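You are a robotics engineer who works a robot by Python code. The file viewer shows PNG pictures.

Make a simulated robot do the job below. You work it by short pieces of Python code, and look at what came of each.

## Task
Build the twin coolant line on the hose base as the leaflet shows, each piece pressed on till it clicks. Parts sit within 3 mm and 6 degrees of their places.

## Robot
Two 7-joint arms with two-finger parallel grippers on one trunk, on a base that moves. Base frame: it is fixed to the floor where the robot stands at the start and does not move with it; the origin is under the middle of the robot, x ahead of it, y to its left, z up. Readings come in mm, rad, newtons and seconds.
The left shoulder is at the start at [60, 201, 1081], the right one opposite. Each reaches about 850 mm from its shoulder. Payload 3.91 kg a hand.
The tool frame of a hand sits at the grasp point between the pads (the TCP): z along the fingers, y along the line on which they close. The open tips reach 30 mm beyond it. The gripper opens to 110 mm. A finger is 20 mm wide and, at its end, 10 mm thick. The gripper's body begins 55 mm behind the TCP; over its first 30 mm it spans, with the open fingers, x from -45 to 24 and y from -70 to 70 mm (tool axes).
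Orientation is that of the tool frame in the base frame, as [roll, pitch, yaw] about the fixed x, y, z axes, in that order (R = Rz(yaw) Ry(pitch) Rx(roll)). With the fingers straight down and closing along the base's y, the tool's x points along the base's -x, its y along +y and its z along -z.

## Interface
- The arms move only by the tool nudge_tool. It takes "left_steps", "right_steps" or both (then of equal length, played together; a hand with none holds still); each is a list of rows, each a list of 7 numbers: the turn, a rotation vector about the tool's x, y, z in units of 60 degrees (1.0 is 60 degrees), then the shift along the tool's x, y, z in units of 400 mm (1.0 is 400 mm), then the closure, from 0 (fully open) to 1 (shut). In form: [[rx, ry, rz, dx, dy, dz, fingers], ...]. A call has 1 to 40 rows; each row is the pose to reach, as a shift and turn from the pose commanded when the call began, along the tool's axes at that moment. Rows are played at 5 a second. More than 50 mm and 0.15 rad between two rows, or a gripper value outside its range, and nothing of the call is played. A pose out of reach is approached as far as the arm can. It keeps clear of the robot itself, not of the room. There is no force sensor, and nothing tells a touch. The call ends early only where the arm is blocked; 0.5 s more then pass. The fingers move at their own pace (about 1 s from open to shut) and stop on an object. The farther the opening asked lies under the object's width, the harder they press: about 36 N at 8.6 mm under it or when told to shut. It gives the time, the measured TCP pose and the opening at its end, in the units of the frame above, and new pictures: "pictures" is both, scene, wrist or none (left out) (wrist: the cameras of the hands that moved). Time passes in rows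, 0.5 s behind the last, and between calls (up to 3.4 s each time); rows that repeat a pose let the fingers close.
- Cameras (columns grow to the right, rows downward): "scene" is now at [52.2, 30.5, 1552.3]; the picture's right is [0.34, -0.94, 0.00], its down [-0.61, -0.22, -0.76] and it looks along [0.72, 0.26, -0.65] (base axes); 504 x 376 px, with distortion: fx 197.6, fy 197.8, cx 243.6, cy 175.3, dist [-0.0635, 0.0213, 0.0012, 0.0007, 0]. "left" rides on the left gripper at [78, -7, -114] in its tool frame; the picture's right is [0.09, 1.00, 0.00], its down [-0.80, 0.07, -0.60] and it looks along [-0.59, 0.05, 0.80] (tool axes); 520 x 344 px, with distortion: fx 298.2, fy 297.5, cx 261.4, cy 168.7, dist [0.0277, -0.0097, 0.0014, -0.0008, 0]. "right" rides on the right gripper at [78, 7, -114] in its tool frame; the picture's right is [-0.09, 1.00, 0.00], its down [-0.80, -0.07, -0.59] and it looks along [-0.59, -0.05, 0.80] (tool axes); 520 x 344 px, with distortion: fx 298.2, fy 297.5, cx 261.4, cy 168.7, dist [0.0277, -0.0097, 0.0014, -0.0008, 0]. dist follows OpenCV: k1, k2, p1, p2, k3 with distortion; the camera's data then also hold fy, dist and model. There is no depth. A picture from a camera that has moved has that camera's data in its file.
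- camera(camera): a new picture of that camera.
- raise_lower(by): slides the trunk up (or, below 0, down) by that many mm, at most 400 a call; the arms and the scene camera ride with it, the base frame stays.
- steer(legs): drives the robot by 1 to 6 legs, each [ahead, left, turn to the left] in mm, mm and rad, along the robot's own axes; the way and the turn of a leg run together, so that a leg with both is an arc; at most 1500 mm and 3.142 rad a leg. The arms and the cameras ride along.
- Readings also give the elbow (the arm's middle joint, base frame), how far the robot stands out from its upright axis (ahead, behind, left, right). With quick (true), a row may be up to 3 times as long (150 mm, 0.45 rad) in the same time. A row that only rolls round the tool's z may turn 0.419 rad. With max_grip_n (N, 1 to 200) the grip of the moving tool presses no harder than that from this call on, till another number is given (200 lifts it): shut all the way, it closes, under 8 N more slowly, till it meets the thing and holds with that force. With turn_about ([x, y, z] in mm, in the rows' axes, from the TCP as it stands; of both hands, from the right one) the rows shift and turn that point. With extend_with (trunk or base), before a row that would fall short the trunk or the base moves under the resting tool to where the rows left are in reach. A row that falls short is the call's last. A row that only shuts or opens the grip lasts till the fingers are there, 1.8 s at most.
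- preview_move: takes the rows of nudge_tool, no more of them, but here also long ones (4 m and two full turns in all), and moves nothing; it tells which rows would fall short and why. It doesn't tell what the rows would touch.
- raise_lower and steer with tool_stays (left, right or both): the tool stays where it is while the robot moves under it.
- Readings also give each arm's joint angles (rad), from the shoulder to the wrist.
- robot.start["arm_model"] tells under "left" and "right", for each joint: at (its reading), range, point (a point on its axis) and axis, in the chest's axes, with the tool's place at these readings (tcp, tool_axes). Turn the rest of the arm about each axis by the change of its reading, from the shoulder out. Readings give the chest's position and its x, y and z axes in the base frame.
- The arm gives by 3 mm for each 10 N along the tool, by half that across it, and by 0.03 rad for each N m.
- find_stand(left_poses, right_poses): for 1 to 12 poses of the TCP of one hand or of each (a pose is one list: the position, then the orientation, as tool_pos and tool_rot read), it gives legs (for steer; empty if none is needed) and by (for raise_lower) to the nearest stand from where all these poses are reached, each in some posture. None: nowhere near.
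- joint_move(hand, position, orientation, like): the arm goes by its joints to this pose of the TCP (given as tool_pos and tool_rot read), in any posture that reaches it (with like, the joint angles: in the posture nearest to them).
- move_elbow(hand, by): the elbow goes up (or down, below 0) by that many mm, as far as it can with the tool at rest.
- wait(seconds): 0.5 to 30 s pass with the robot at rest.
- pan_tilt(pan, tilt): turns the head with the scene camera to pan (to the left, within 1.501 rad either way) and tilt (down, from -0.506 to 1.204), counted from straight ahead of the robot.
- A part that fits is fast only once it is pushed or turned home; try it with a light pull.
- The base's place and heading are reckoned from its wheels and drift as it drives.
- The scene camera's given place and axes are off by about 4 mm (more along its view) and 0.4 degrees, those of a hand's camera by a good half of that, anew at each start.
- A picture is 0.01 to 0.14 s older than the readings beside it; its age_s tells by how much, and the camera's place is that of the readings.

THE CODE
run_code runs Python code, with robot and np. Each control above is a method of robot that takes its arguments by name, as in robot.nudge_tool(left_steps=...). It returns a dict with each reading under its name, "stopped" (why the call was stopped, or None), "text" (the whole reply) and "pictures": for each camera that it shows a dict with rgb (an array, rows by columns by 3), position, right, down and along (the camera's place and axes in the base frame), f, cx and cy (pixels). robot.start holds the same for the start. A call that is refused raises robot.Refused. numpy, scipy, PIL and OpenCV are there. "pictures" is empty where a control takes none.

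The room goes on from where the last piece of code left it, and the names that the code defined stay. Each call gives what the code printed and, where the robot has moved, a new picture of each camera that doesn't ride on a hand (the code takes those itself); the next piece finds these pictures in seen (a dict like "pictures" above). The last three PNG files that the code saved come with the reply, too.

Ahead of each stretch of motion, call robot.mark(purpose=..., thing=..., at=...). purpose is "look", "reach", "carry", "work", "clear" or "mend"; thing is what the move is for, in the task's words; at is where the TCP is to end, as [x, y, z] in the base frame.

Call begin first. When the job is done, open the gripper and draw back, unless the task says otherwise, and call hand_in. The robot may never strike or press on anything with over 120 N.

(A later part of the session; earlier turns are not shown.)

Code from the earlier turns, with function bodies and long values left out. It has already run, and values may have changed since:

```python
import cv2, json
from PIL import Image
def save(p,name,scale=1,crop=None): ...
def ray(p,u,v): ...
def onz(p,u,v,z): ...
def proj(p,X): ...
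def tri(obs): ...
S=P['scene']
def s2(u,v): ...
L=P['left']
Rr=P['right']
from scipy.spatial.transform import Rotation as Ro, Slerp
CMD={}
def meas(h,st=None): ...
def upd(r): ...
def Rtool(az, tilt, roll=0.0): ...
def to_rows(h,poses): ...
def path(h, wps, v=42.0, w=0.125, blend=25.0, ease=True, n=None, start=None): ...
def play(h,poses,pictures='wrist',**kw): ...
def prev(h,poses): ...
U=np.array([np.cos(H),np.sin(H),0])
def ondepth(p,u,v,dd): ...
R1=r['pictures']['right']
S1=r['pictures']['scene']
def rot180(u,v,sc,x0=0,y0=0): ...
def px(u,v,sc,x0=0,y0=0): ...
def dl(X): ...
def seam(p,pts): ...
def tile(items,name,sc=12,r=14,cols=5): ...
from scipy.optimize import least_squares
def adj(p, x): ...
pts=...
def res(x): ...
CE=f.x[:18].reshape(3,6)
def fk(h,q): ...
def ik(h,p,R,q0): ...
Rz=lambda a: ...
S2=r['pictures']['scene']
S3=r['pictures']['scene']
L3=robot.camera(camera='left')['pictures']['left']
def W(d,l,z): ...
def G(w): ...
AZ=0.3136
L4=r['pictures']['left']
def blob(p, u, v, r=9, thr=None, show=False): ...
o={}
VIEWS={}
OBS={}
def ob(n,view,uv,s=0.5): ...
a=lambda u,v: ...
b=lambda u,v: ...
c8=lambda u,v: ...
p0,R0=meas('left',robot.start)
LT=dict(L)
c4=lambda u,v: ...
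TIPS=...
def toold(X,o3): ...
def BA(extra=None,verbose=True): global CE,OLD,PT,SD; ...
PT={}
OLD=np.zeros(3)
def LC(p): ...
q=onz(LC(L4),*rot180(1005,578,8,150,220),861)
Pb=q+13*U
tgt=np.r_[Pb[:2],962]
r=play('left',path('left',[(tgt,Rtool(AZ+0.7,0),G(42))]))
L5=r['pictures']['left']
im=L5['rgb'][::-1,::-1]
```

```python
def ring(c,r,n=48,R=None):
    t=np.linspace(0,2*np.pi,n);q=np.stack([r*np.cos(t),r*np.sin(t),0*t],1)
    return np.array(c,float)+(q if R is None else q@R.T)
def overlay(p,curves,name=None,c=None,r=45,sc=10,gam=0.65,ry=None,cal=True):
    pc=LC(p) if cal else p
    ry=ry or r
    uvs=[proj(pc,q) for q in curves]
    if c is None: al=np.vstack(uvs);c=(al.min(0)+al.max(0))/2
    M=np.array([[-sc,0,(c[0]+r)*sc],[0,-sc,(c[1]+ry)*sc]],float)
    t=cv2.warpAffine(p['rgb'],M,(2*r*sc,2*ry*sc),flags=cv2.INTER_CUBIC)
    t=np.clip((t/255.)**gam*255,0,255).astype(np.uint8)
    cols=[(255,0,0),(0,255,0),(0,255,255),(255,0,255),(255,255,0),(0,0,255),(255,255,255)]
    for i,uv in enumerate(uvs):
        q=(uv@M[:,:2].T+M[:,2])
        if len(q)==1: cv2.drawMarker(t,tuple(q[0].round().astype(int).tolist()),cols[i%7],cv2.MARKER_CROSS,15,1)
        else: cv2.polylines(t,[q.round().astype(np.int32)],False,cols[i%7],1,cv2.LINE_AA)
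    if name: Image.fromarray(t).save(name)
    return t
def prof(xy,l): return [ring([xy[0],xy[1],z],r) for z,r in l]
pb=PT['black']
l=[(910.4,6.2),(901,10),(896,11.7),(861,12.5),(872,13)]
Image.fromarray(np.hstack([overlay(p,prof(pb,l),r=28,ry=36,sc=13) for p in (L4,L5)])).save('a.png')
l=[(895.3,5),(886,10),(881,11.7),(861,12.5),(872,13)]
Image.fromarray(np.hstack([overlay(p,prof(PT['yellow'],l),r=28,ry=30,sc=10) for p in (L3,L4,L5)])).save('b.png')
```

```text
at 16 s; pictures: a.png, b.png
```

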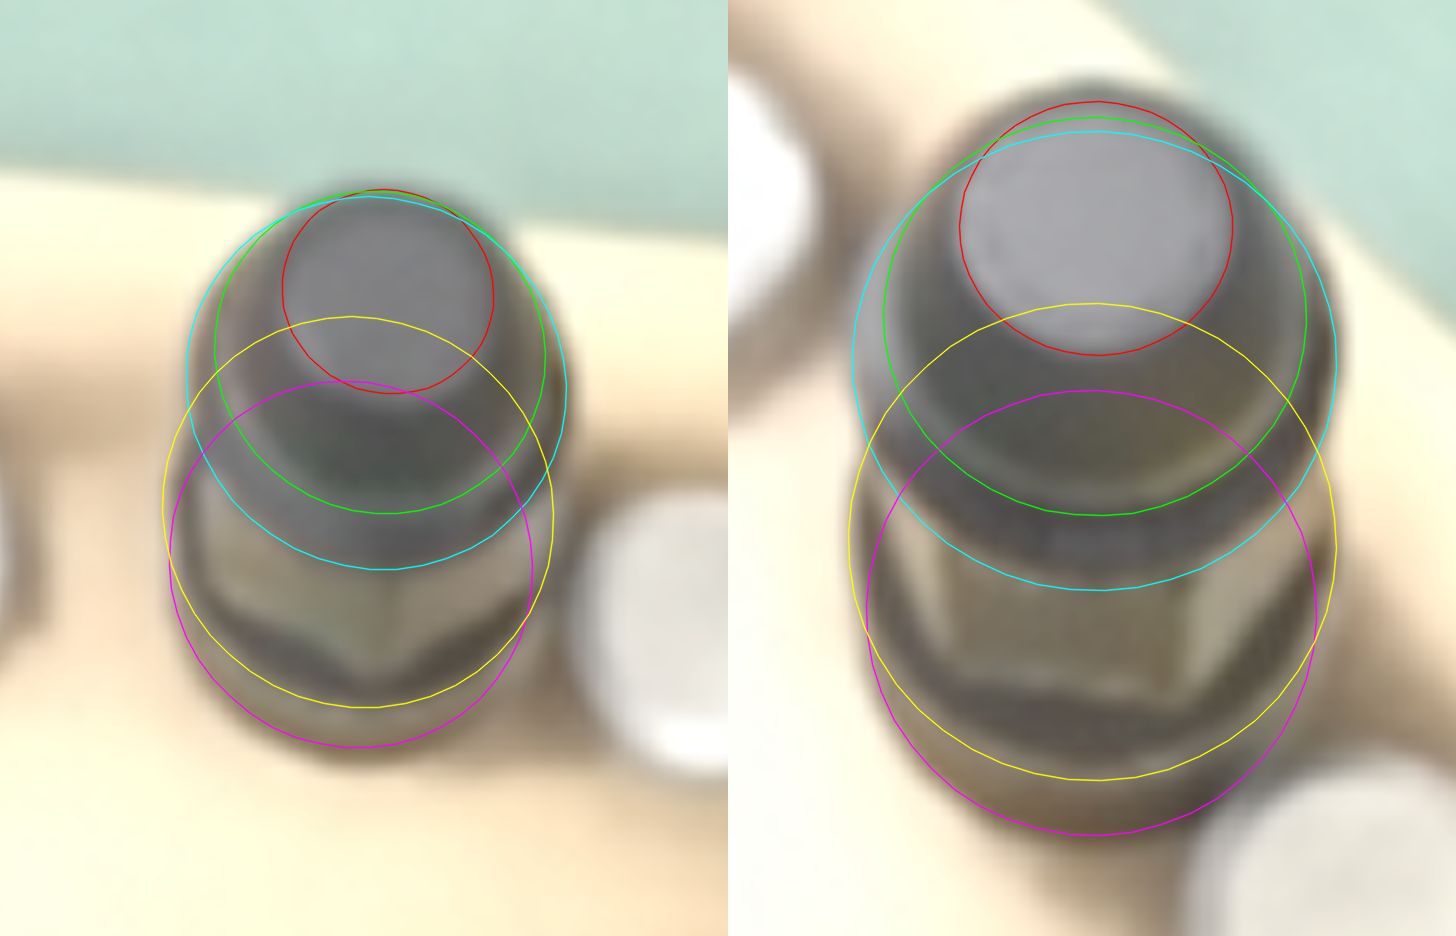

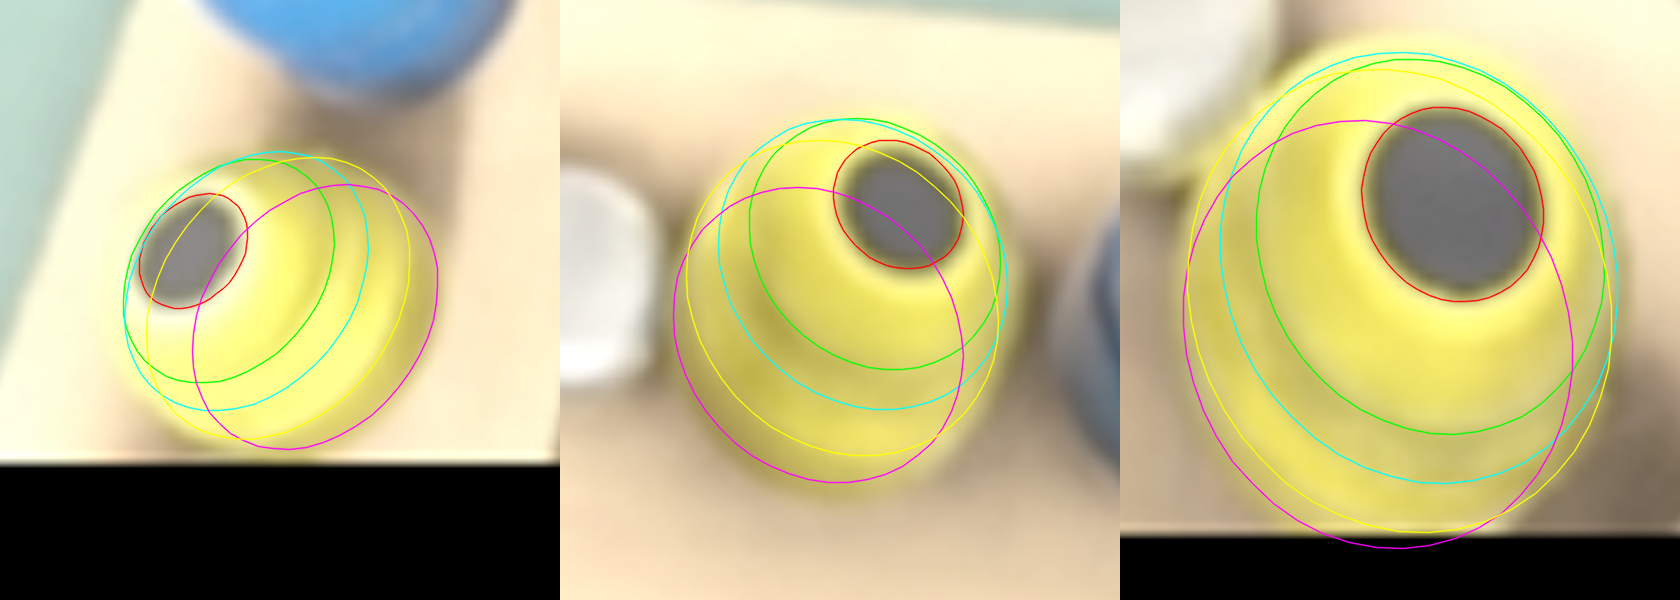

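```python
def sync(k=0.6,h='left'):
    p,R=meas(h)
    CMD[h][0]=CMD[h][0]+k*(p-CMD[h][0])
    CMD[h][1]=Ro.from_rotvec(k*Ro.from_matrix(R@CMD[h][1].T).as_rotvec()).as_matrix()@CMD[h][1]
sync(0.8)
Rg=Rtool(AZ+1.12,0)
pg=np.r_[pb[:2],894.5]
ps=path('left',[(np.r_[pb[:2],915],Rg,G(38)),(pg,Rg,G(38))],v=20,blend=8)
ps+=[(pg,Rg,G(38))]
r=play('left',ps);L6=r['pictures']['left']
Image.fromarray(overlay(L6,prof(pb,[(910.4,6.2),(901,10),(896,11.7),(860.5,13),(872,13)]),r=80,ry=70,sc=7)).save('a.png')
```

```text
left t 17.5 stopped None pos [657.7 354.6 892.9] err [-0.7  1.  -1.6] rot err [-0.0021 -0.0003  0.002 ] w 38.1
at 18 s; pictures: scene, a.png
```

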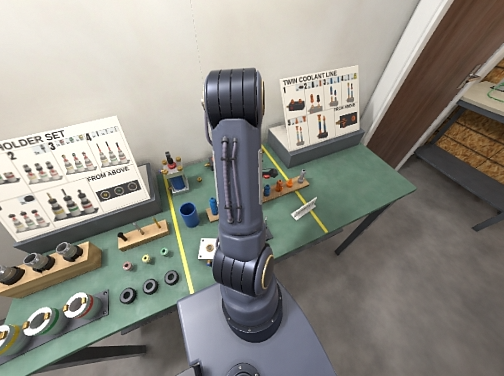

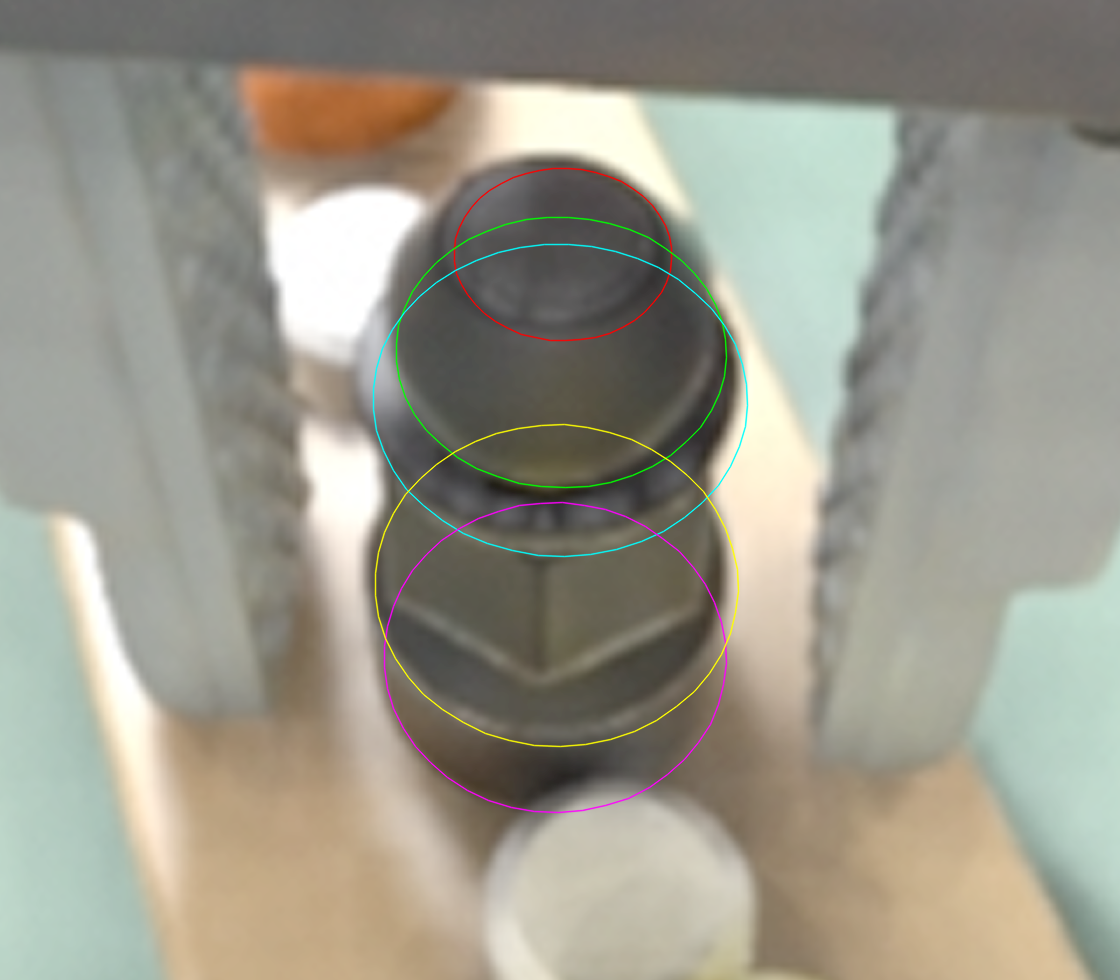

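```python
r=play('left',[(pg,Rg,1.0),(pg,Rg,1.0)]);L7=r['pictures']['left'];Pg7=meas('left')
if 20<r['left_gripper_width']<29:
    AZB=AZ-0.1
    Rp=Rtool(AZB,0)
    robot.mark(purpose='carry',thing='black hose piece',at=(PT['ballR']+[0,0,25]).round().tolist())
    ps=path('left',[(pg+[0,0,45],Rg,1),(W(770,150,1030),Rtool(AZ+0.8,0),1),(W(870,145,1040),Rtool(AZ+0.25,0),1),(W(965,136,1030),Rp,1)],v=38,blend=20)
    r=play('left',ps,pictures='both');L8=r['pictures']['left'];print(r['left_joint angles'])
    save(L8['rgb'][::-1,::-1],'l.png',3)
```

```text
left t 18.5 stopped None pos [657.6 355.1 893.2] err [-0.8  1.5 -1.3] rot err [0.0001 0.0006 0.002 ] w 25.3
left t 21.6 stopped None pos [ 880.4  421.7 1028.9] err [ 0.8  2.2 -1.1] rot err [-0.0048 -0.0041  0.005 ] w 25.3
[1.007, 0.454, -0.393, 1.091, 0.098, 1.281, 0.138]
at 22 s; pictures: scene, l.png
```

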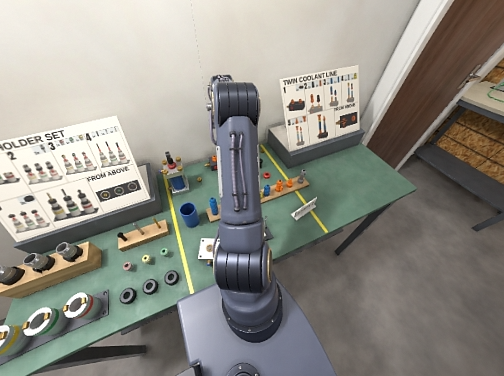

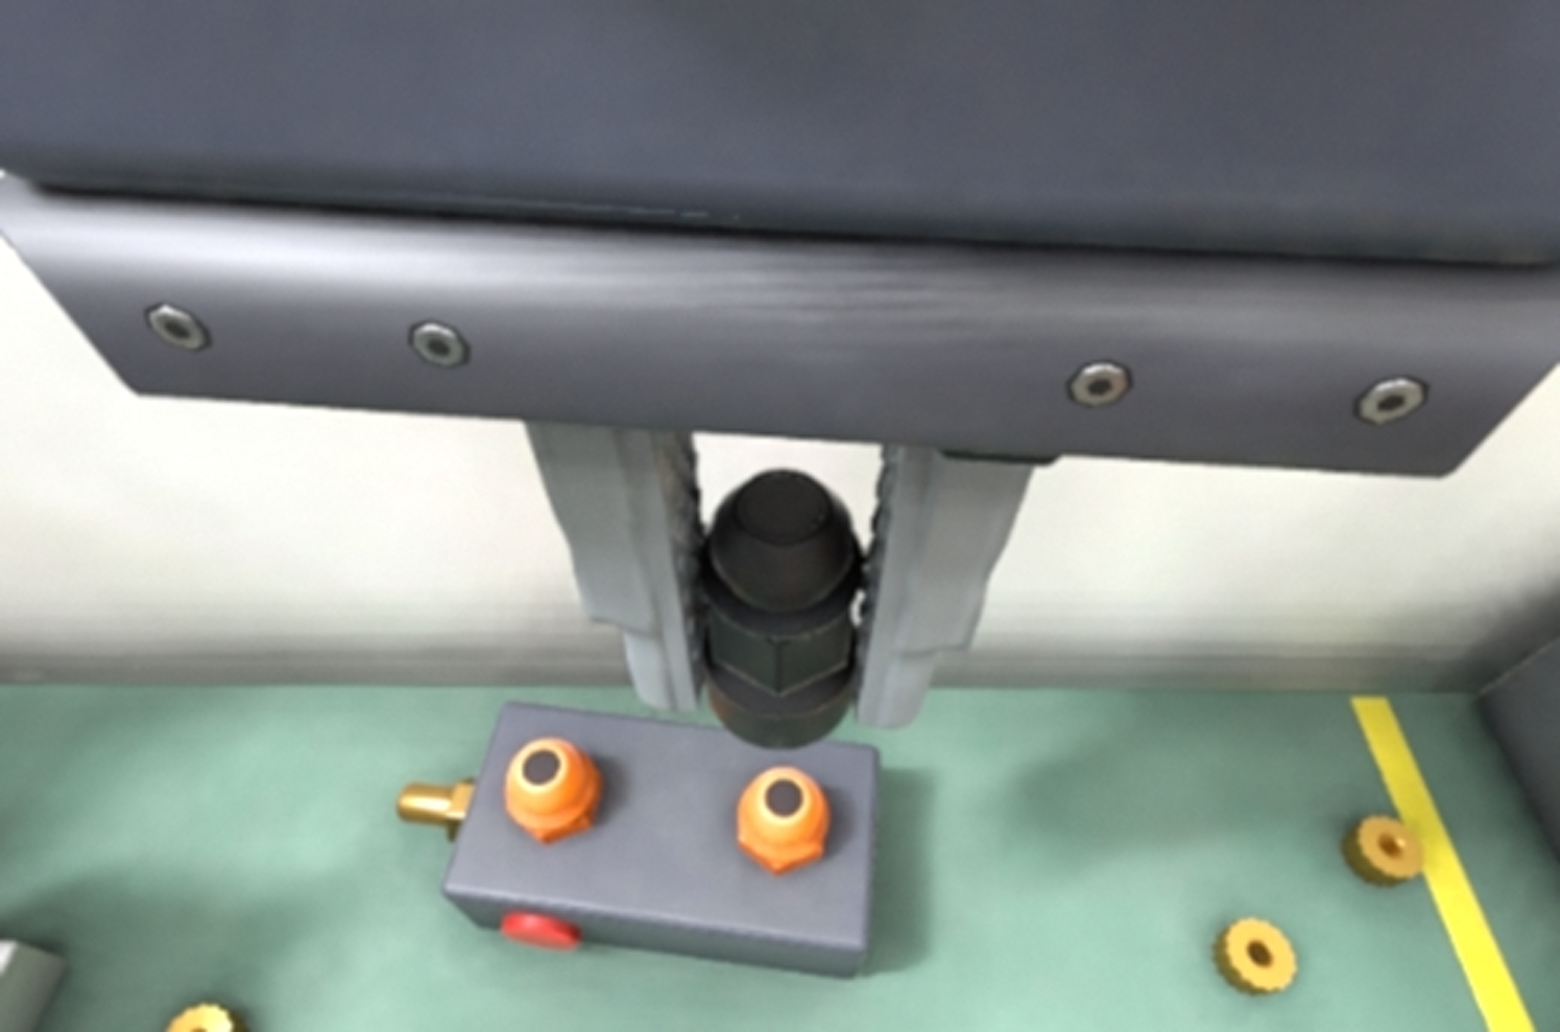

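```python
def snap(name=None):
    r=robot.camera(camera='left');p=r['pictures']['left']
    if name: VIEWS[name]=(p,1,0)
    return p
r_=robot.camera(camera='left');print(r_.keys());L8b=r_['pictures']['left']
print(L8['position'],L8b['position'],L8['along'],L8b['along'],meas('left')[0])
def tcp_of(p):
    # tool pose implied by the picture's camera data
    B=np.array([p['right'],p['down'],p['along']],float).T;Bt=np.array([LT['right'],LT['down'],LT['along']]).T
    R=Ro.from_matrix(B@Bt.T).as_matrix();return np.array(p['position'])-R@LT['position'],R
for p in (L8,L8b): print(tcp_of(p)[0].round(1),blob(p,*rot180(784,797,3),r=11),blob(p,*rot180(541,767,3),r=11))
print(tcp_of(L7)[0].round(1),Pg7[0],tcp_of(L5)[0].round(1),tcp_of(L4)[0].round(1))
VIEWS['L8']=(L8b,1,0)
ob('ballR','L8',blob(L8b,*rot180(784,797,3),r=11)[:2],.3);ob('ballL','L8',blob(L8b,*rot180(541,767,3),r=11)[:2],.3)
save(L8b['rgb'][::-1,::-1],'a.png',9,(125,220,305,335))
save(np.clip((L8b['rgb'][::-1,::-1]/255.)**0.5*255,0,255).astype(np.uint8),'b.png',11,(205,145,315,260))
```

```text
dict_keys(['stopped', 'text', 'taken', 'pictures'])
[ 805.5  398.4 1142.9] [ 805.5  398.4 1142.9] [ 0.5686  0.1745 -0.8039] [ 0.5686  0.1745 -0.8039] [ 880.4  421.7 1028.9]
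[ 880.   421.1 1028.6] (258.10888995291674, 77.51440427739209, 6.077235287415043) (339.0747349366434, 87.75532281699853, 5.84737436298625)
[ 880.   421.1 1028.6] (258.12500956315506, 77.5143829852345, 6.206797738731427) (339.0936157912124, 87.7725057813016, 5.973782304178492)
[657.6 355.4 893.4] [657.6 355.1 893.2] [657.4 352.9 962.6] [ 642.3  361.8 1018.7]
at 22 s; pictures: a.png, b.png
```

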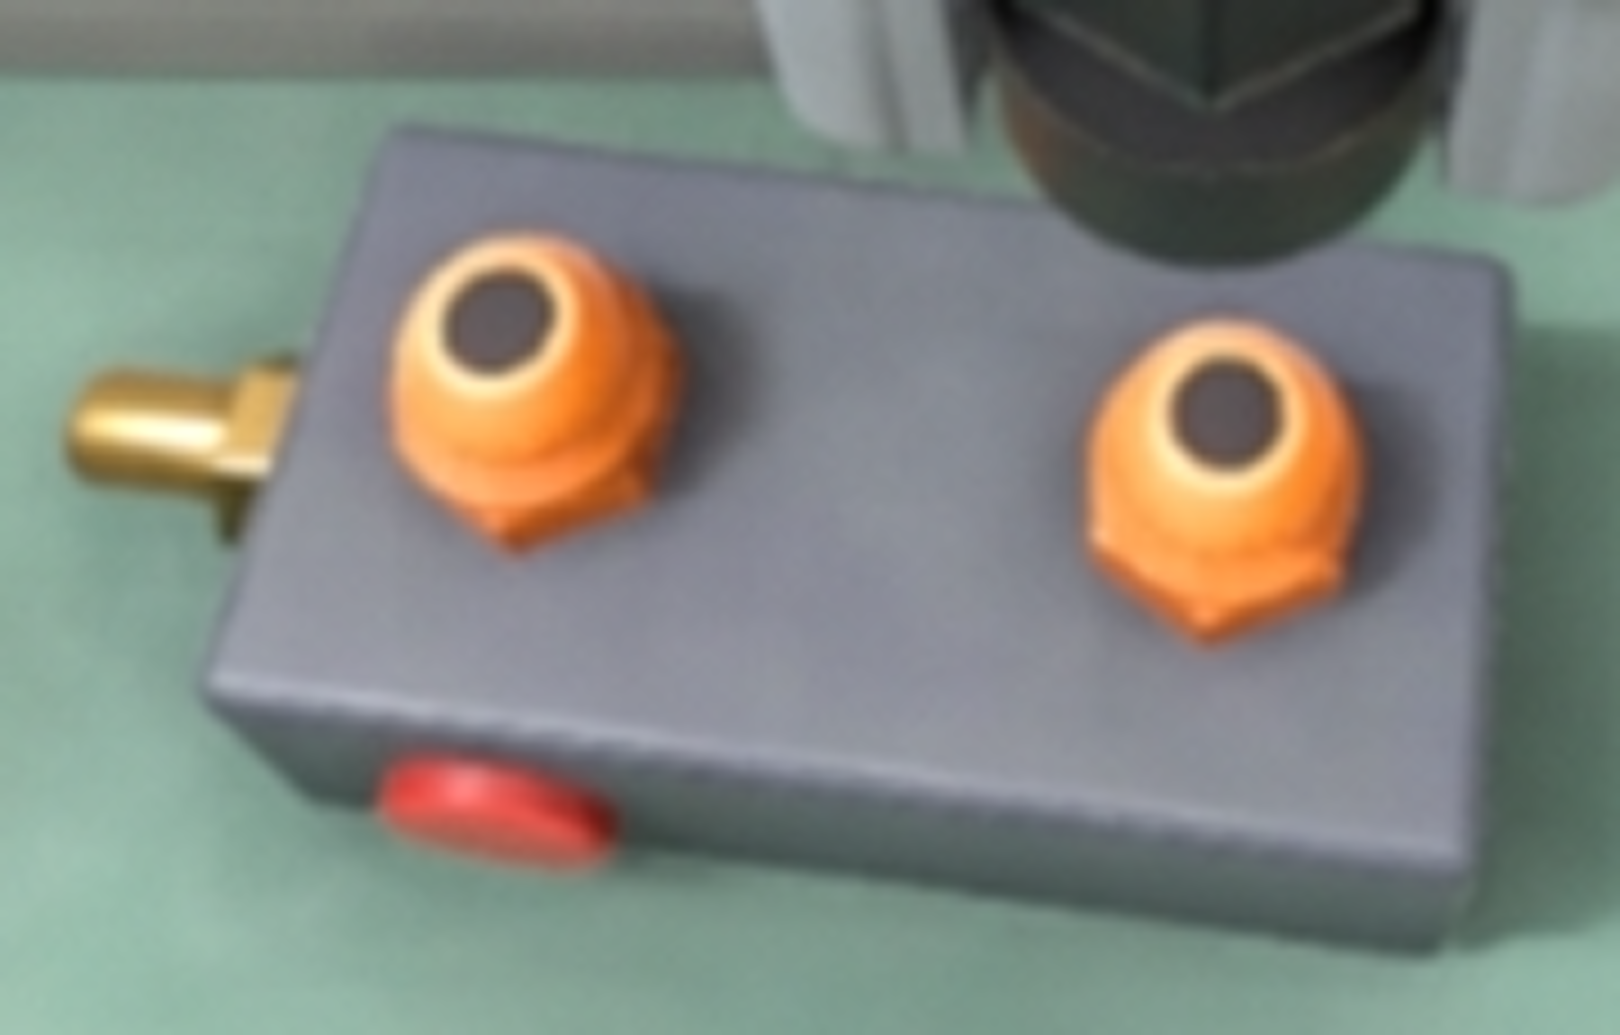

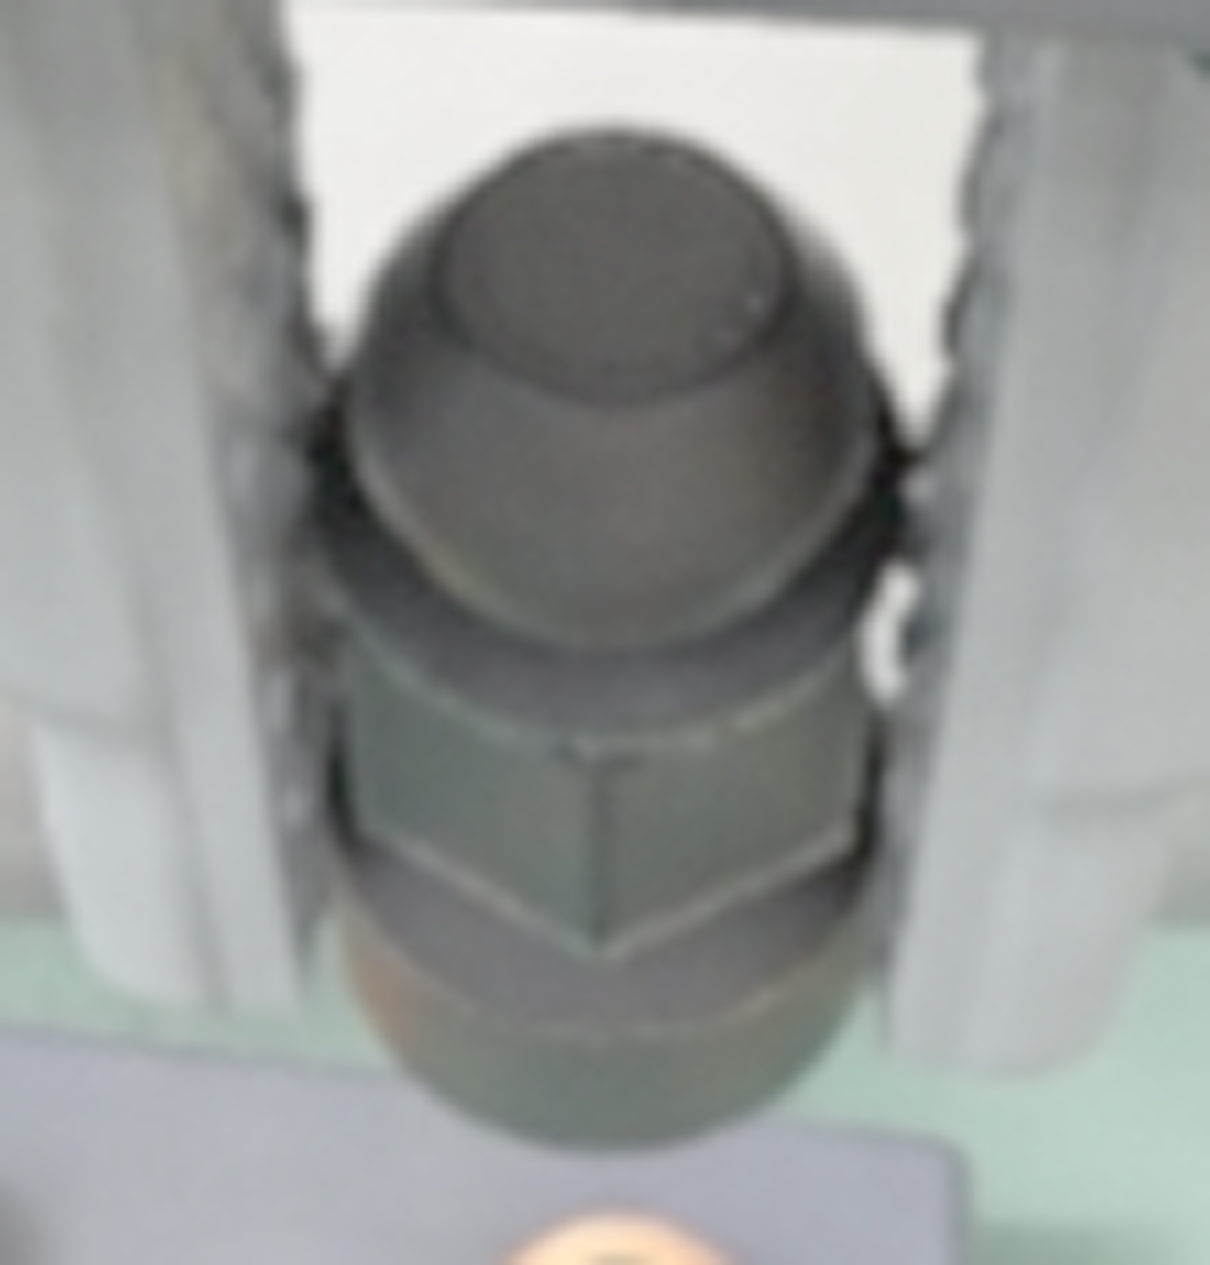

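```python
a9=lambda u,v:rot180(u,v,9,125,220)
a=lambda u,v:px(u,v,10,45,215); b=lambda u,v:px(u,v,12,200,140)
for n,uv,ua,ub in [('cRL',(388,122),(128,437),(103,215)),('cRR',(1514,262),(437,187),(385,155)),('cFL',(198,692),(205,515),(128,312)),('cFR',(1473,868),(522,250),(415,252)),('cFRb',(1440,958),(565,293),(421,302)),('cFLb',(305,803),(268,553),(142,368))]:
    ob(n,'L8',a9(*uv),.7);ob(n,'S2',a(*ua),.6);ob(n,'S3',b(*ub),.6)
ob('nut2','L8',rot180(1260,952,3),.5);ob('nut2','S3',b(676,211),.5)
ob('yRr','L8',rot180(1368,698,3),.7);ob('yRr','S3',b(733,55),.6);ob('yRr','S1',c8(910,391),.7)
def ex(ix,ce):
    z=[ix[n][2] for n in ('cRL','cRR','cFL','cFR')];t=ix['yR'][2]
    return np.r_[(np.array(z)-np.mean(z))/.3,(ix['cFRb'][2]-t)/1,(ix['cFLb'][2]-t)/1,(ix['yRr'][2]-t)/1,(ix['cFRb'][:2]-ix['cFR'][:2])/.7,(ix['cFLb'][:2]-ix['cFL'][:2])/.7]
BA(ex,['ballR','ballL','cRL','cRR','cFL','cFR','cFRb','yRr','black','yellow','peg2'])
e=PT['ballL']-PT['ballR'];print('spacing',np.linalg.norm(e),'az',np.arctan2(e[1],e[0])-np.pi/2)
for n1,n2 in [('cFL','cFR'),('cRL','cRR')]:
    e=PT[n1]-PT[n2];print(np.linalg.norm(e),np.arctan2(e[1],e[0])-np.pi/2)
print('rear edge',[dl(onz(LC(L8b),*rot180(u,v,3),PT['yR'][2])) for u,v in [(20,684),(450,686),(1000,688),(1450,693)]])
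def LTC(): return adj(LT,CE[1])
def fit_ring(pc,uvs,z,r=None):
    Q=np.array([onz(pc,u,v,z)[:2] for u,v in uvs])
    f=least_squares(lambda x:np.linalg.norm(Q-x[:2],axis=1)-(r or x[2]),np.r_[Q.mean(0)-[5,0],13]);return f.x.round(2),np.abs(f.fun).max().round(2)
b11=lambda u,v:rot180(u,v,11,205,145)
rim=[b11(*q) for q in [(372,1000),(410,1068),(500,1132),(612,1154),(720,1132),(800,1075),(850,1000)]]
for z in (31,32.8,34.5): print('rim',z,fit_ring(LTC(),rim,z),fit_ring(LTC(),rim,z,13),'top',onz(LTC(),*b11(615,268),z-50).round(2))
```

```text
cost 36.0 left mount [-1.8000e-03 -7.0000e-04  1.2000e-03  8.0890e-01  1.5071e+00  4.4934e+00] sd [0.0019 0.0019 0.0019 0.5174 0.5663 0.8619] old [-5.699 -4.759  0.012]
ballR [973.5 135.5 911.5] [1.  0.7 1.8]
ballL [982.  199.6 911.5] [1.  0.9 1.8]
cRL [1013.3  220.8  885.3] [1.3 1.2 1.9]
cRR [998.  106.2 885.3] [1.3 0.9 1.9]
cFL [957.3 228.  885.4] [0.9 1.  1.9]
cFR [942.4 114.1 885.3] [1.  0.8 1.9]
cFRb [942.  114.1 850. ] [1.  0.8 2. ]
yRr [1031.3  -70.5  849.8] [1.9 1.5 2. ]
black [734.  139.4 910.5] [0.8 0.7 2.1]
yellow [728.8  93.4 895.5] [0.8 0.5 2. ]
peg2 [731.5 172.7 865.9] [0.8 0.8 2.1]
spacing 64.65148612749354 az 0.174104887581908
114.87218382139879 0.1745542023229114
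115.5654600557862 0.1729034188495413
rear edge [array([1037.1,  402.4,  849.7]), array([1035.7,  252.3,  849.7]), array([1034.6,   57. ,  849.7]), array([1032.9, -100. ,  849.7])]
rim 31 (array([ 3.04, -0.63, 12.07]), np.float64(0.07)) (array([ 1.86, -0.54, 13.  ]), np.float64(0.5)) top [  2.72  -0.57 -19.  ]
rim 32.8 (array([ 2.14, -0.57, 12.22]), np.float64(0.08)) (array([ 1.15, -0.49, 13.  ]), np.float64(0.43)) top [  1.33  -0.47 -17.2 ]
rim 34.5 (array([ 1.29, -0.51, 12.37]), np.float64(0.08)) (array([ 0.49, -0.44, 13.  ]), np.float64(0.37)) top [ 1.00e-02 -3.70e-01 -1.55e+01]
at 22 s; pictures: none, as the robot has not moved
```

```python
sync(0.8)
off=np.array([1.5,-0.5,33.3])   # the piece's foot in the tool frame
def tcp_for(foot,R,off): return np.array(foot,float)-R@off
tB=tcp_for(PT['ballR']+[0,0,12],Rp,off)
r=play('left',path('left',[(tB+[0,0,25],Rp,1),(tB,Rp,1)],v=25,blend=12)+[(tB,Rp,1)]);L9=r['pictures']['left']
save(L9['rgb'][::-1,::-1],'l.png',6,(80,140,340,320))
print(proj(LC(L9),PT['ballL']),tcp_of(L9)[0])
```

```text
left t 23.7 stopped None pos [887.7 422.3 957.7] err [-1.6 -0.1  0.9] rot err [0.0045 0.001  0.002 ] w 25.3
[[370.00575064 120.68765945]] [888.44322261 421.11078864 957.25703694]
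at 24 s; pictures: scene, l.png
```

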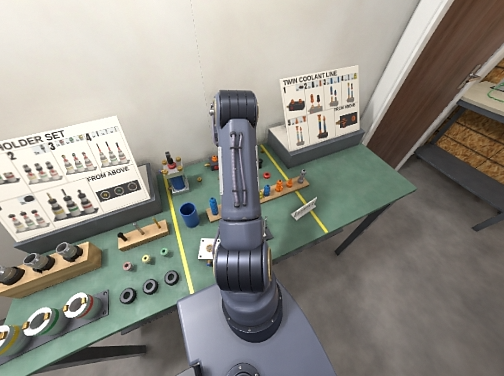

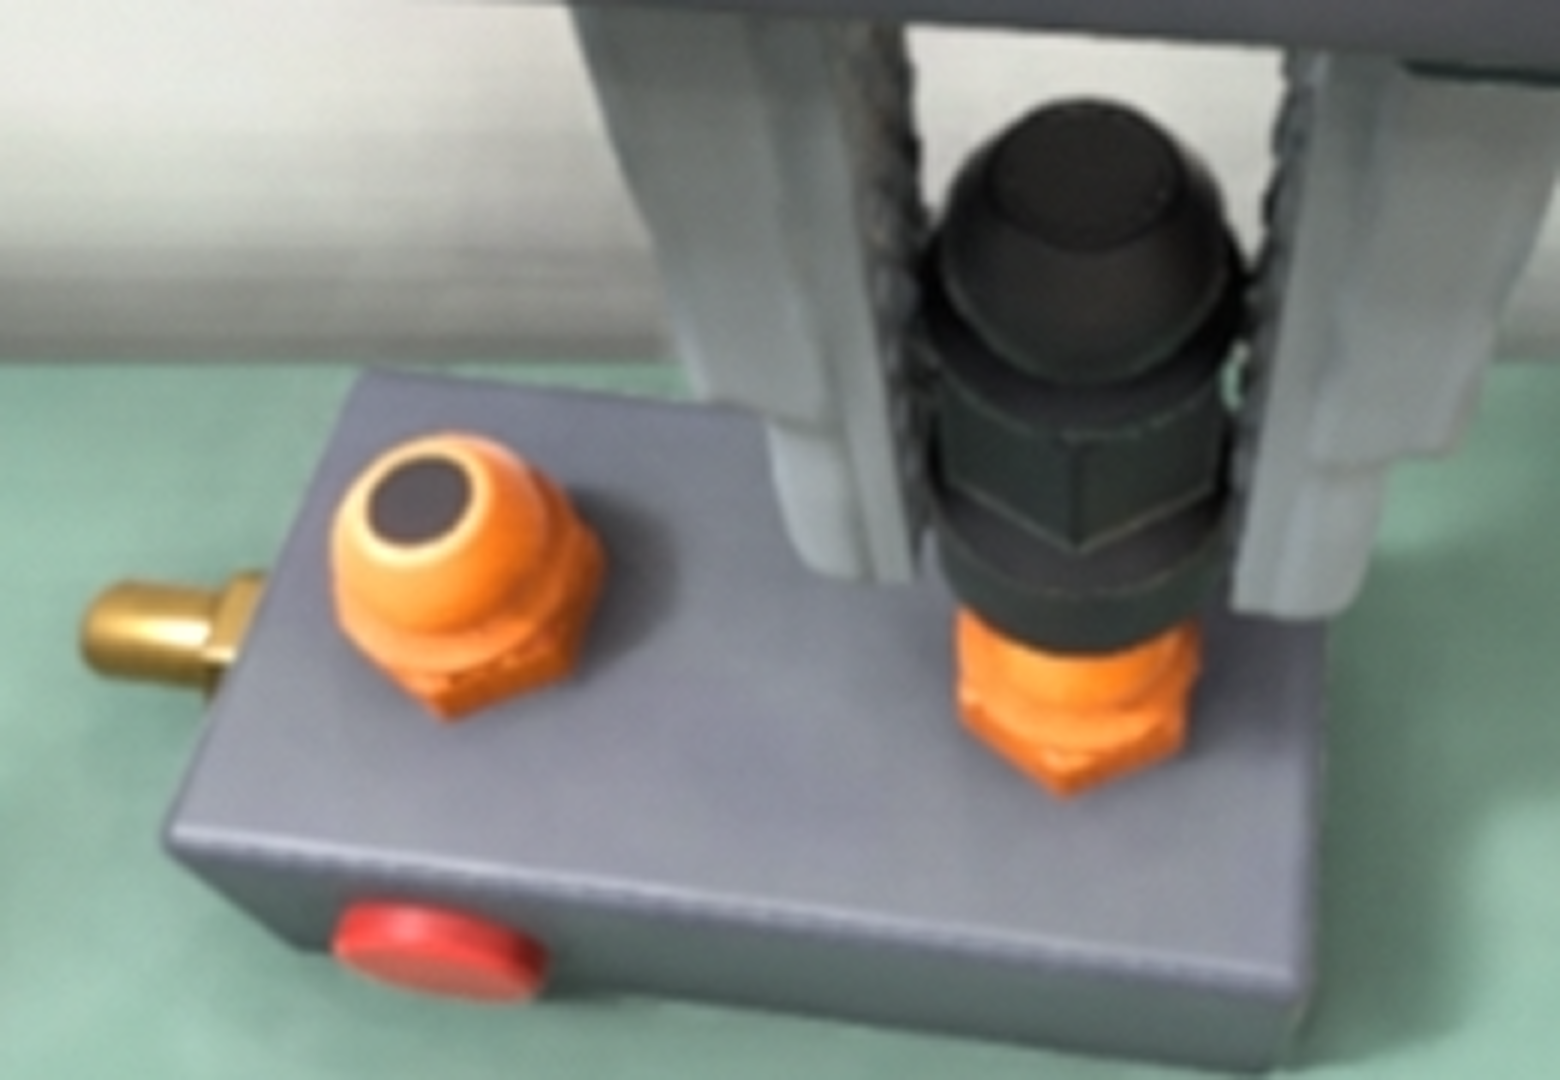

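```python
import types
VE={}
src_names=None
def BA(extra=None,verbose=True):
    global CE,PT,OLD,SD,VE
    names=[n for n in OBS if len(OBS[n])>1]; vn=list(VIEWS)
    X0=np.array([PT[n] if n in PT else tri([(VIEWS[c][0],u,v) for c,u,v,s in OBS[n]])[0] for n in names])
    byv={v:np.array([(i,u,w,s) for i,n in enumerate(names) for c,u,w,s in OBS[n] if c==v]) for v in vn}
    nv=len(vn);k=21+6*nv
    def res(x,rep=False):
        ce=x[:18].reshape(3,6);o3=x[18:21];ve=x[21:k].reshape(-1,6);X=x[k:].reshape(-1,3);out=[]
        for j,v in enumerate(vn):
            A=byv[v]
            if not len(A): continue
            p,c,old=VIEWS[v];Xi=X[A[:,0].astype(int)]
            if old: Xi=np.c_[(Xi[:,:2]-[135,407])@Rz(o3[2]).T+[135,407]+o3[:2],Xi[:,2]]
            e=(proj(adj(p,ce[c]+ve[j]),Xi)-A[:,1:3])/A[:,3:4];out.append(e.ravel())
            if rep:
                for i,ee in zip(A[:,0].astype(int),e):
                    if abs(ee).max()>2: print('  big',v,names[i],ee.round(1))
        out.append((ve/[.0017,.0017,.0017,.6,.6,.6]).ravel())
        for i,s in enumerate([1,.55,.55]): out.append(np.r_[ce[i,:3]/(0.005*s),ce[i,3:]/(3*s*np.array([1,1,1.6]))])
        out.append(o3/[20,20,.03])
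        ix={n:X[i] for i,n in enumerate(names)}
        out.append([ix['foot'][2]/3,(ix['yR'][2]-ix['bFR'][2])/1,(ix['ballR'][2]-ix['ballL'][2])/.2])
        if TIPS: out.append(((proj(adj(LT,ce[1]),[t[0] for t in TIPS])-np.array([t[1] for t in TIPS]))/2.5).ravel())
        if extra: out.append(extra(ix,ce))
        return np.concatenate(out)
    f=least_squares(res,np.r_[CE.ravel(),OLD,np.ravel([VE.get(v,np.zeros(6)) for v in vn]),X0.ravel()],x_scale='jac',max_nfev=12)
    res(f.x,True);sd=np.sqrt(np.diag(np.linalg.inv(f.jac.T@f.jac)))
    CE=f.x[:18].reshape(3,6);OLD=f.x[18:21];PT.update(zip(names,f.x[k:].reshape(-1,3)));SD=dict(zip(names,sd[k:].reshape(-1,3)));VE=dict(zip(vn,f.x[21:k].reshape(-1,6)))
    print('cost',round(f.cost,1),'left mount',CE[1].round(4),'sd',sd[6:12].round(4))
    if verbose:
        for n in (names if verbose is True else verbose):print(n,dl(PT[n]),SD[n].round(1))
def vcam(v): return adj(VIEWS[v][0],CE[VIEWS[v][1]]+VE[v])
def vtool(v):
    p=vcam(v);t=LTC()
    B=np.array([p['right'],p['down'],p['along']],float).T;Bt=np.array([t['right'],t['down'],t['along']]).T
    R=Ro.from_matrix(B@Bt.T).as_matrix();return p['position']-R@t['position'],R
VIEWS['L9']=(L9,1,0)
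a6=lambda u,v:rot180(u,v,6,80,140)
ob('ballL','L9',blob(L9,*a6(420,500),r=15)[:2],.3)
for n,uv in [('cRL',(360,367)),('cFL',(160,840)),('cFR',(1304,997)),('cFLb',(292,950))]: ob(n,'L9',a6(*uv),.8)
ob('hexR','L9',a6(1066,799),.5);ob('hexR','L8',a9(1209,648),.5);ob('hexL','L9',a6(449,721),.5);ob('hexL','L8',a9(516,555),.5)
ex0=ex
def ex(ix,ce): return np.r_[ex0(ix,ce),(ix['hexR']-ix['ballR']-ix['hexL']+ix['ballL'])/.2,(ix['hexR'][2]-ix['cFR'][2])/.7]
BA(ex,['ballR','ballL','hexR','cFR','cFRb','black','peg2'])
p,R=vtool('L9');print(p,R[:,2],'ball in tool',R.T@(PT['ballR']-p),'seat in tool',R.T@(PT['ballR']-[0,0,15]-p))
z=PT['ballR'][2]
Image.fromarray(np.hstack([overlay(vcam('L9'),prof(PT[n],[(z,4.7),(z-7,10),(z-14,10),(z-19,12.5)]),r=32,ry=36,sc=11,cal=False,gam=1) for n in ('ballL','ballR')])).save('a.png')
```

```text
cost 32.5 left mount [-9.0000e-04 -5.0000e-04  1.2000e-03  8.0130e-01  1.2887e+00  5.5573e+00] sd [0.002  0.0019 0.0019 0.5196 0.5698 0.9754]
ballR [973.4 135.3 910.6] [0.9 0.7 1.6]
ballL [981.9 199.5 910.6] [0.9 0.9 1.6]
hexR [960.7 136.8 885.6] [0.8 0.6 1.7]
cFR [941.9 114.1 885.4] [0.8 0.7 1.7]
cFRb [941.8 114.1 849.2] [0.9 0.7 2. ]
black [734.  139.4 909.9] [0.8 0.7 2.2]
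peg2 [731.5 172.6 865.3] [0.8 0.8 2.2]
[888.59341724 421.44186738 957.20434328] [-0.00516531  0.00293136 -0.99998236] ball in tool [ 0.53817388 -0.07780344 46.57667643] seat in tool [ 0.47174849 -0.1371682  61.57641188]
at 24 s; pictures: a.png
```

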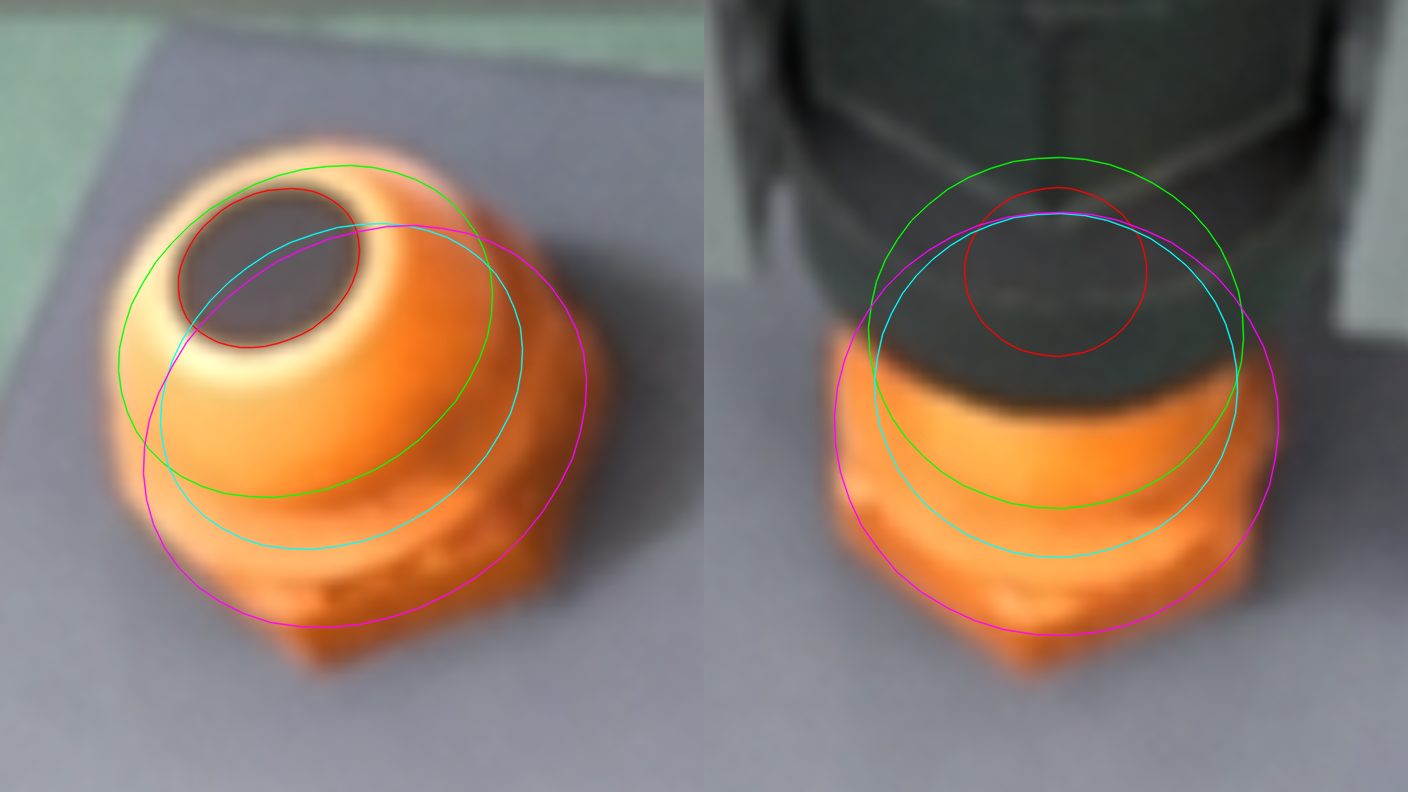

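```python
for z in (32,33.3,34.5): print('rim',z,fit_ring(LTC(),rim,z),'top',onz(LTC(),*b11(615,268),z-49.8).round(2))
p,R=vtool('L9')
dlt=(PT['ballR']-(p+R@np.array([1.3,-0.4,33.3])));print(dlt)
c0=CMD['left'][0].copy();z0=p[2]
cx=c0+[dlt[0],dlt[1],0]
robot.mark(purpose='work',thing='black hose piece',at=(cx-[0,0,27.3]).round().tolist())
ps=[(cx-[0,0,d],Rp,1) for d in (2,6,10,14,17,20,23,25.5,28,30,32,32)]
r=play('left',ps);L10=r['pictures']['left']
print('travel',z0-meas('left')[0][2],z0-tcp_of(L10)[0][2])
save(L10['rgb'][::-1,::-1],'l.png',6,(80,140,340,320))
```

```text
rim 32 (array([ 2.73, -0.58, 12.07]), np.float64(0.07)) top [  2.23  -0.51 -17.8 ]
rim 33.3 (array([ 2.08, -0.53, 12.18]), np.float64(0.08)) top [  1.23  -0.43 -16.5 ]
rim 34.5 (array([ 1.48, -0.48, 12.28]), np.float64(0.08)) top [  0.3   -0.37 -15.3 ]
[  0.60784908   0.51497691 -13.27854077]
left t 26.1 stopped None pos [889.2 422.6 934.5] err [-0.7 -0.3  9.7] rot err [ 0.0039 -0.0012  0.002 ] w 25.3
travel 22.704343276605073 24.175962751495035
at 26 s; pictures: scene, l.png
```

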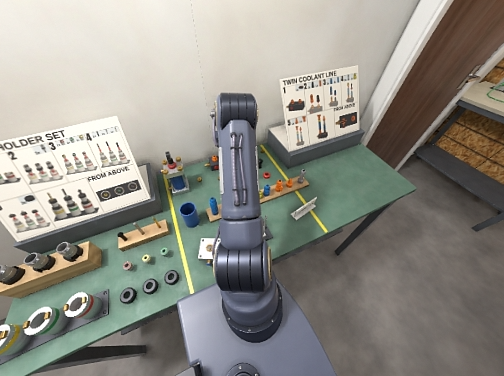

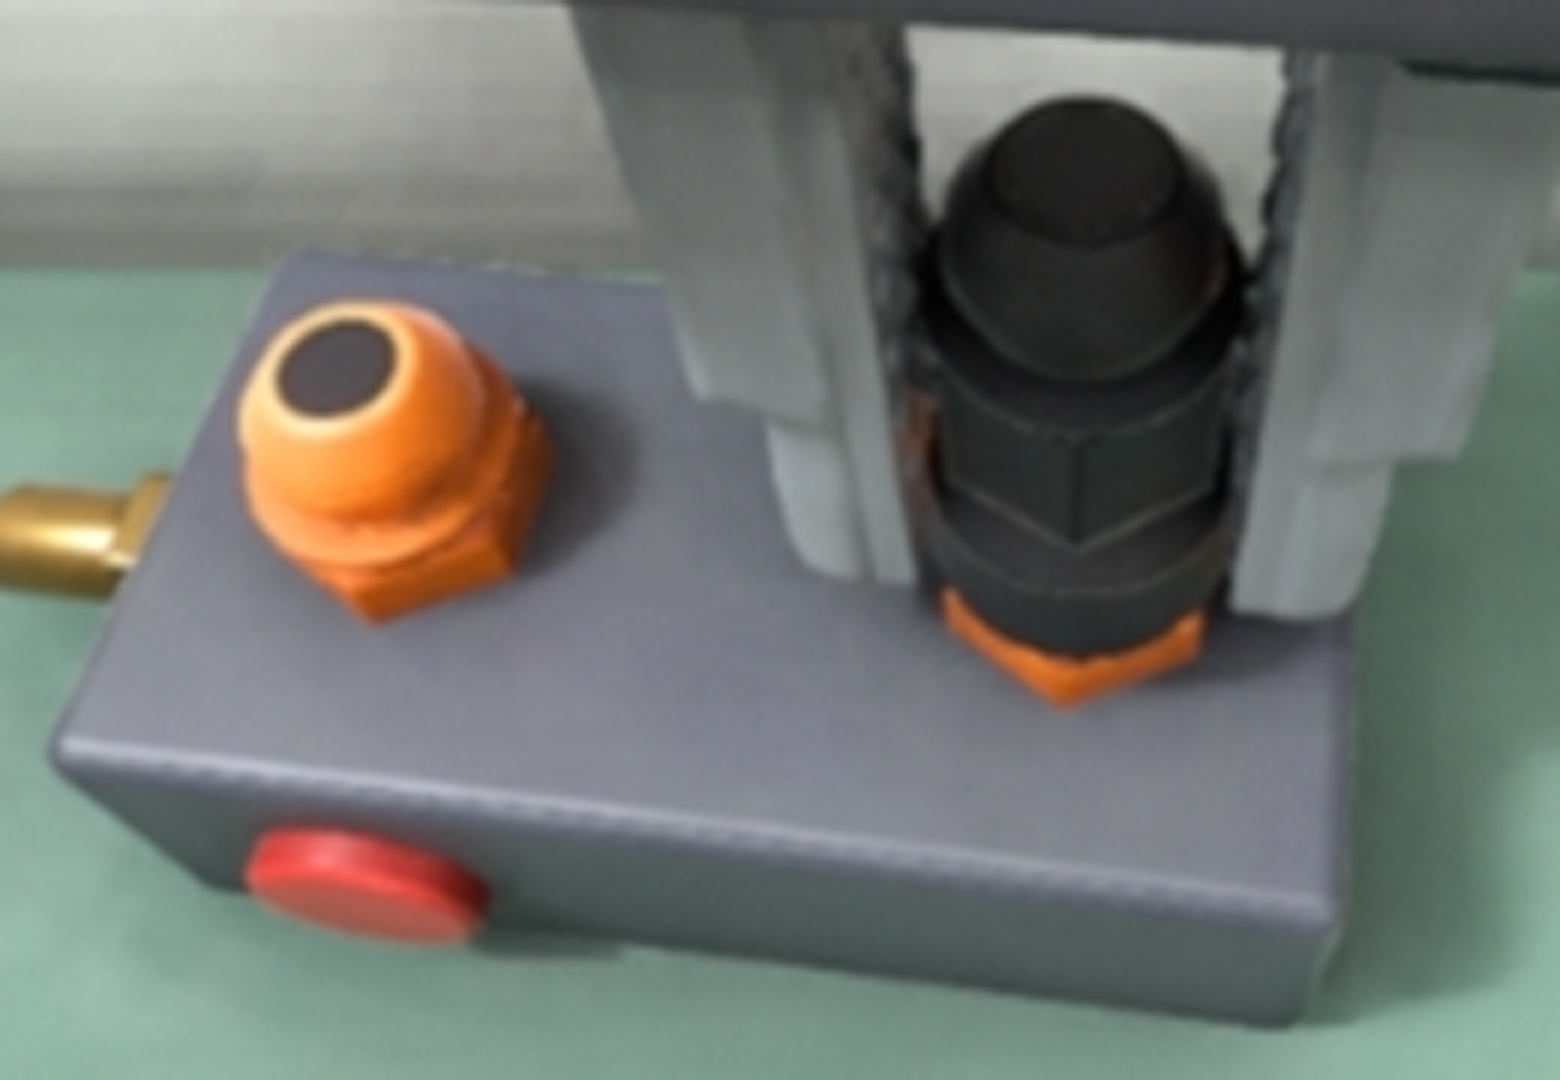

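```python
VIEWS['L10']=(L10,1,0)
ob('ballL','L10',blob(L10,*a6(337,367),r=17)[:2],.3)
for n,uv in [('cRL',(292,248)),('cFL',(47,755)),('cFR',(1340,930)),('cFLb',(208,886)),('cFRb',(1297,1027))]: ob(n,'L10',a6(*uv),.8)
ob('hexR','L10',a6(1066,709),.5);ob('hexL','L10',a6(377,625),.5)
BA(ex,['ballR','ballL','hexR','cFR','cFRb','black','peg2'])
p,R=vtool('L10');print(p,vtool('L9')[0],'ball in tool',R.T@(PT['ballR']-p))
z=PT['ballR'][2]
Image.fromarray(np.hstack([overlay(vcam('L10'),prof(PT[n],[(z,4.7),(z-10,12.3),(z-14,12),(z-17,12)]),r=34,ry=38,sc=11,cal=False,gam=1) for n in ('ballL','ballR')])).save('a.png')
save(L10['rgb'][::-1,::-1],'b.png',18,(110,180,185,255))
# rim of the piece, on the ball's axis
for q in [(1072,659)]:
    o_,d_=ray(vcam('L10'),*a6(*q));ts=np.linspace(100,200,2001);X=o_+ts[:,None]*d_;rr=np.linalg.norm(X[:,:2]-PT['ballR'][:2],axis=1)
    for r0 in (12,12.5,13): i=np.argmax(rr<r0);print('foot',r0,X[i,2]-z)
```

```text
cost 35.6 left mount [-1.2000e-03 -1.0000e-04  1.2000e-03  7.0820e-01  1.2124e+00  5.5555e+00] sd [0.002  0.0019 0.0019 0.5152 0.5669 0.9735]
ballR [973.6 135.7 911.1] [0.8 0.6 1.5]
ballL [982.1 199.8 911.1] [0.8 0.8 1.5]
hexR [961.  137.2 885.9] [0.8 0.6 1.6]
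cFR [942.2 114.4 885.7] [0.7 0.6 1.6]
cFRb [942.1 114.4 849.5] [0.8 0.6 1.9]
black [734.1 139.4 910. ] [0.8 0.7 2.2]
peg2 [731.6 172.7 865.4] [0.8 0.8 2.2]
[888.77552784 422.42945906 932.53753298] [888.75551335 421.88119926 957.4096568 ] ball in tool [ 0.9731499  -0.50539806 21.40818196]
foot 12 -15.05743888891675
foot 12.5 -13.810729382581258
foot 13 -12.610194302406285
at 26 s; pictures: a.png, b.png
```

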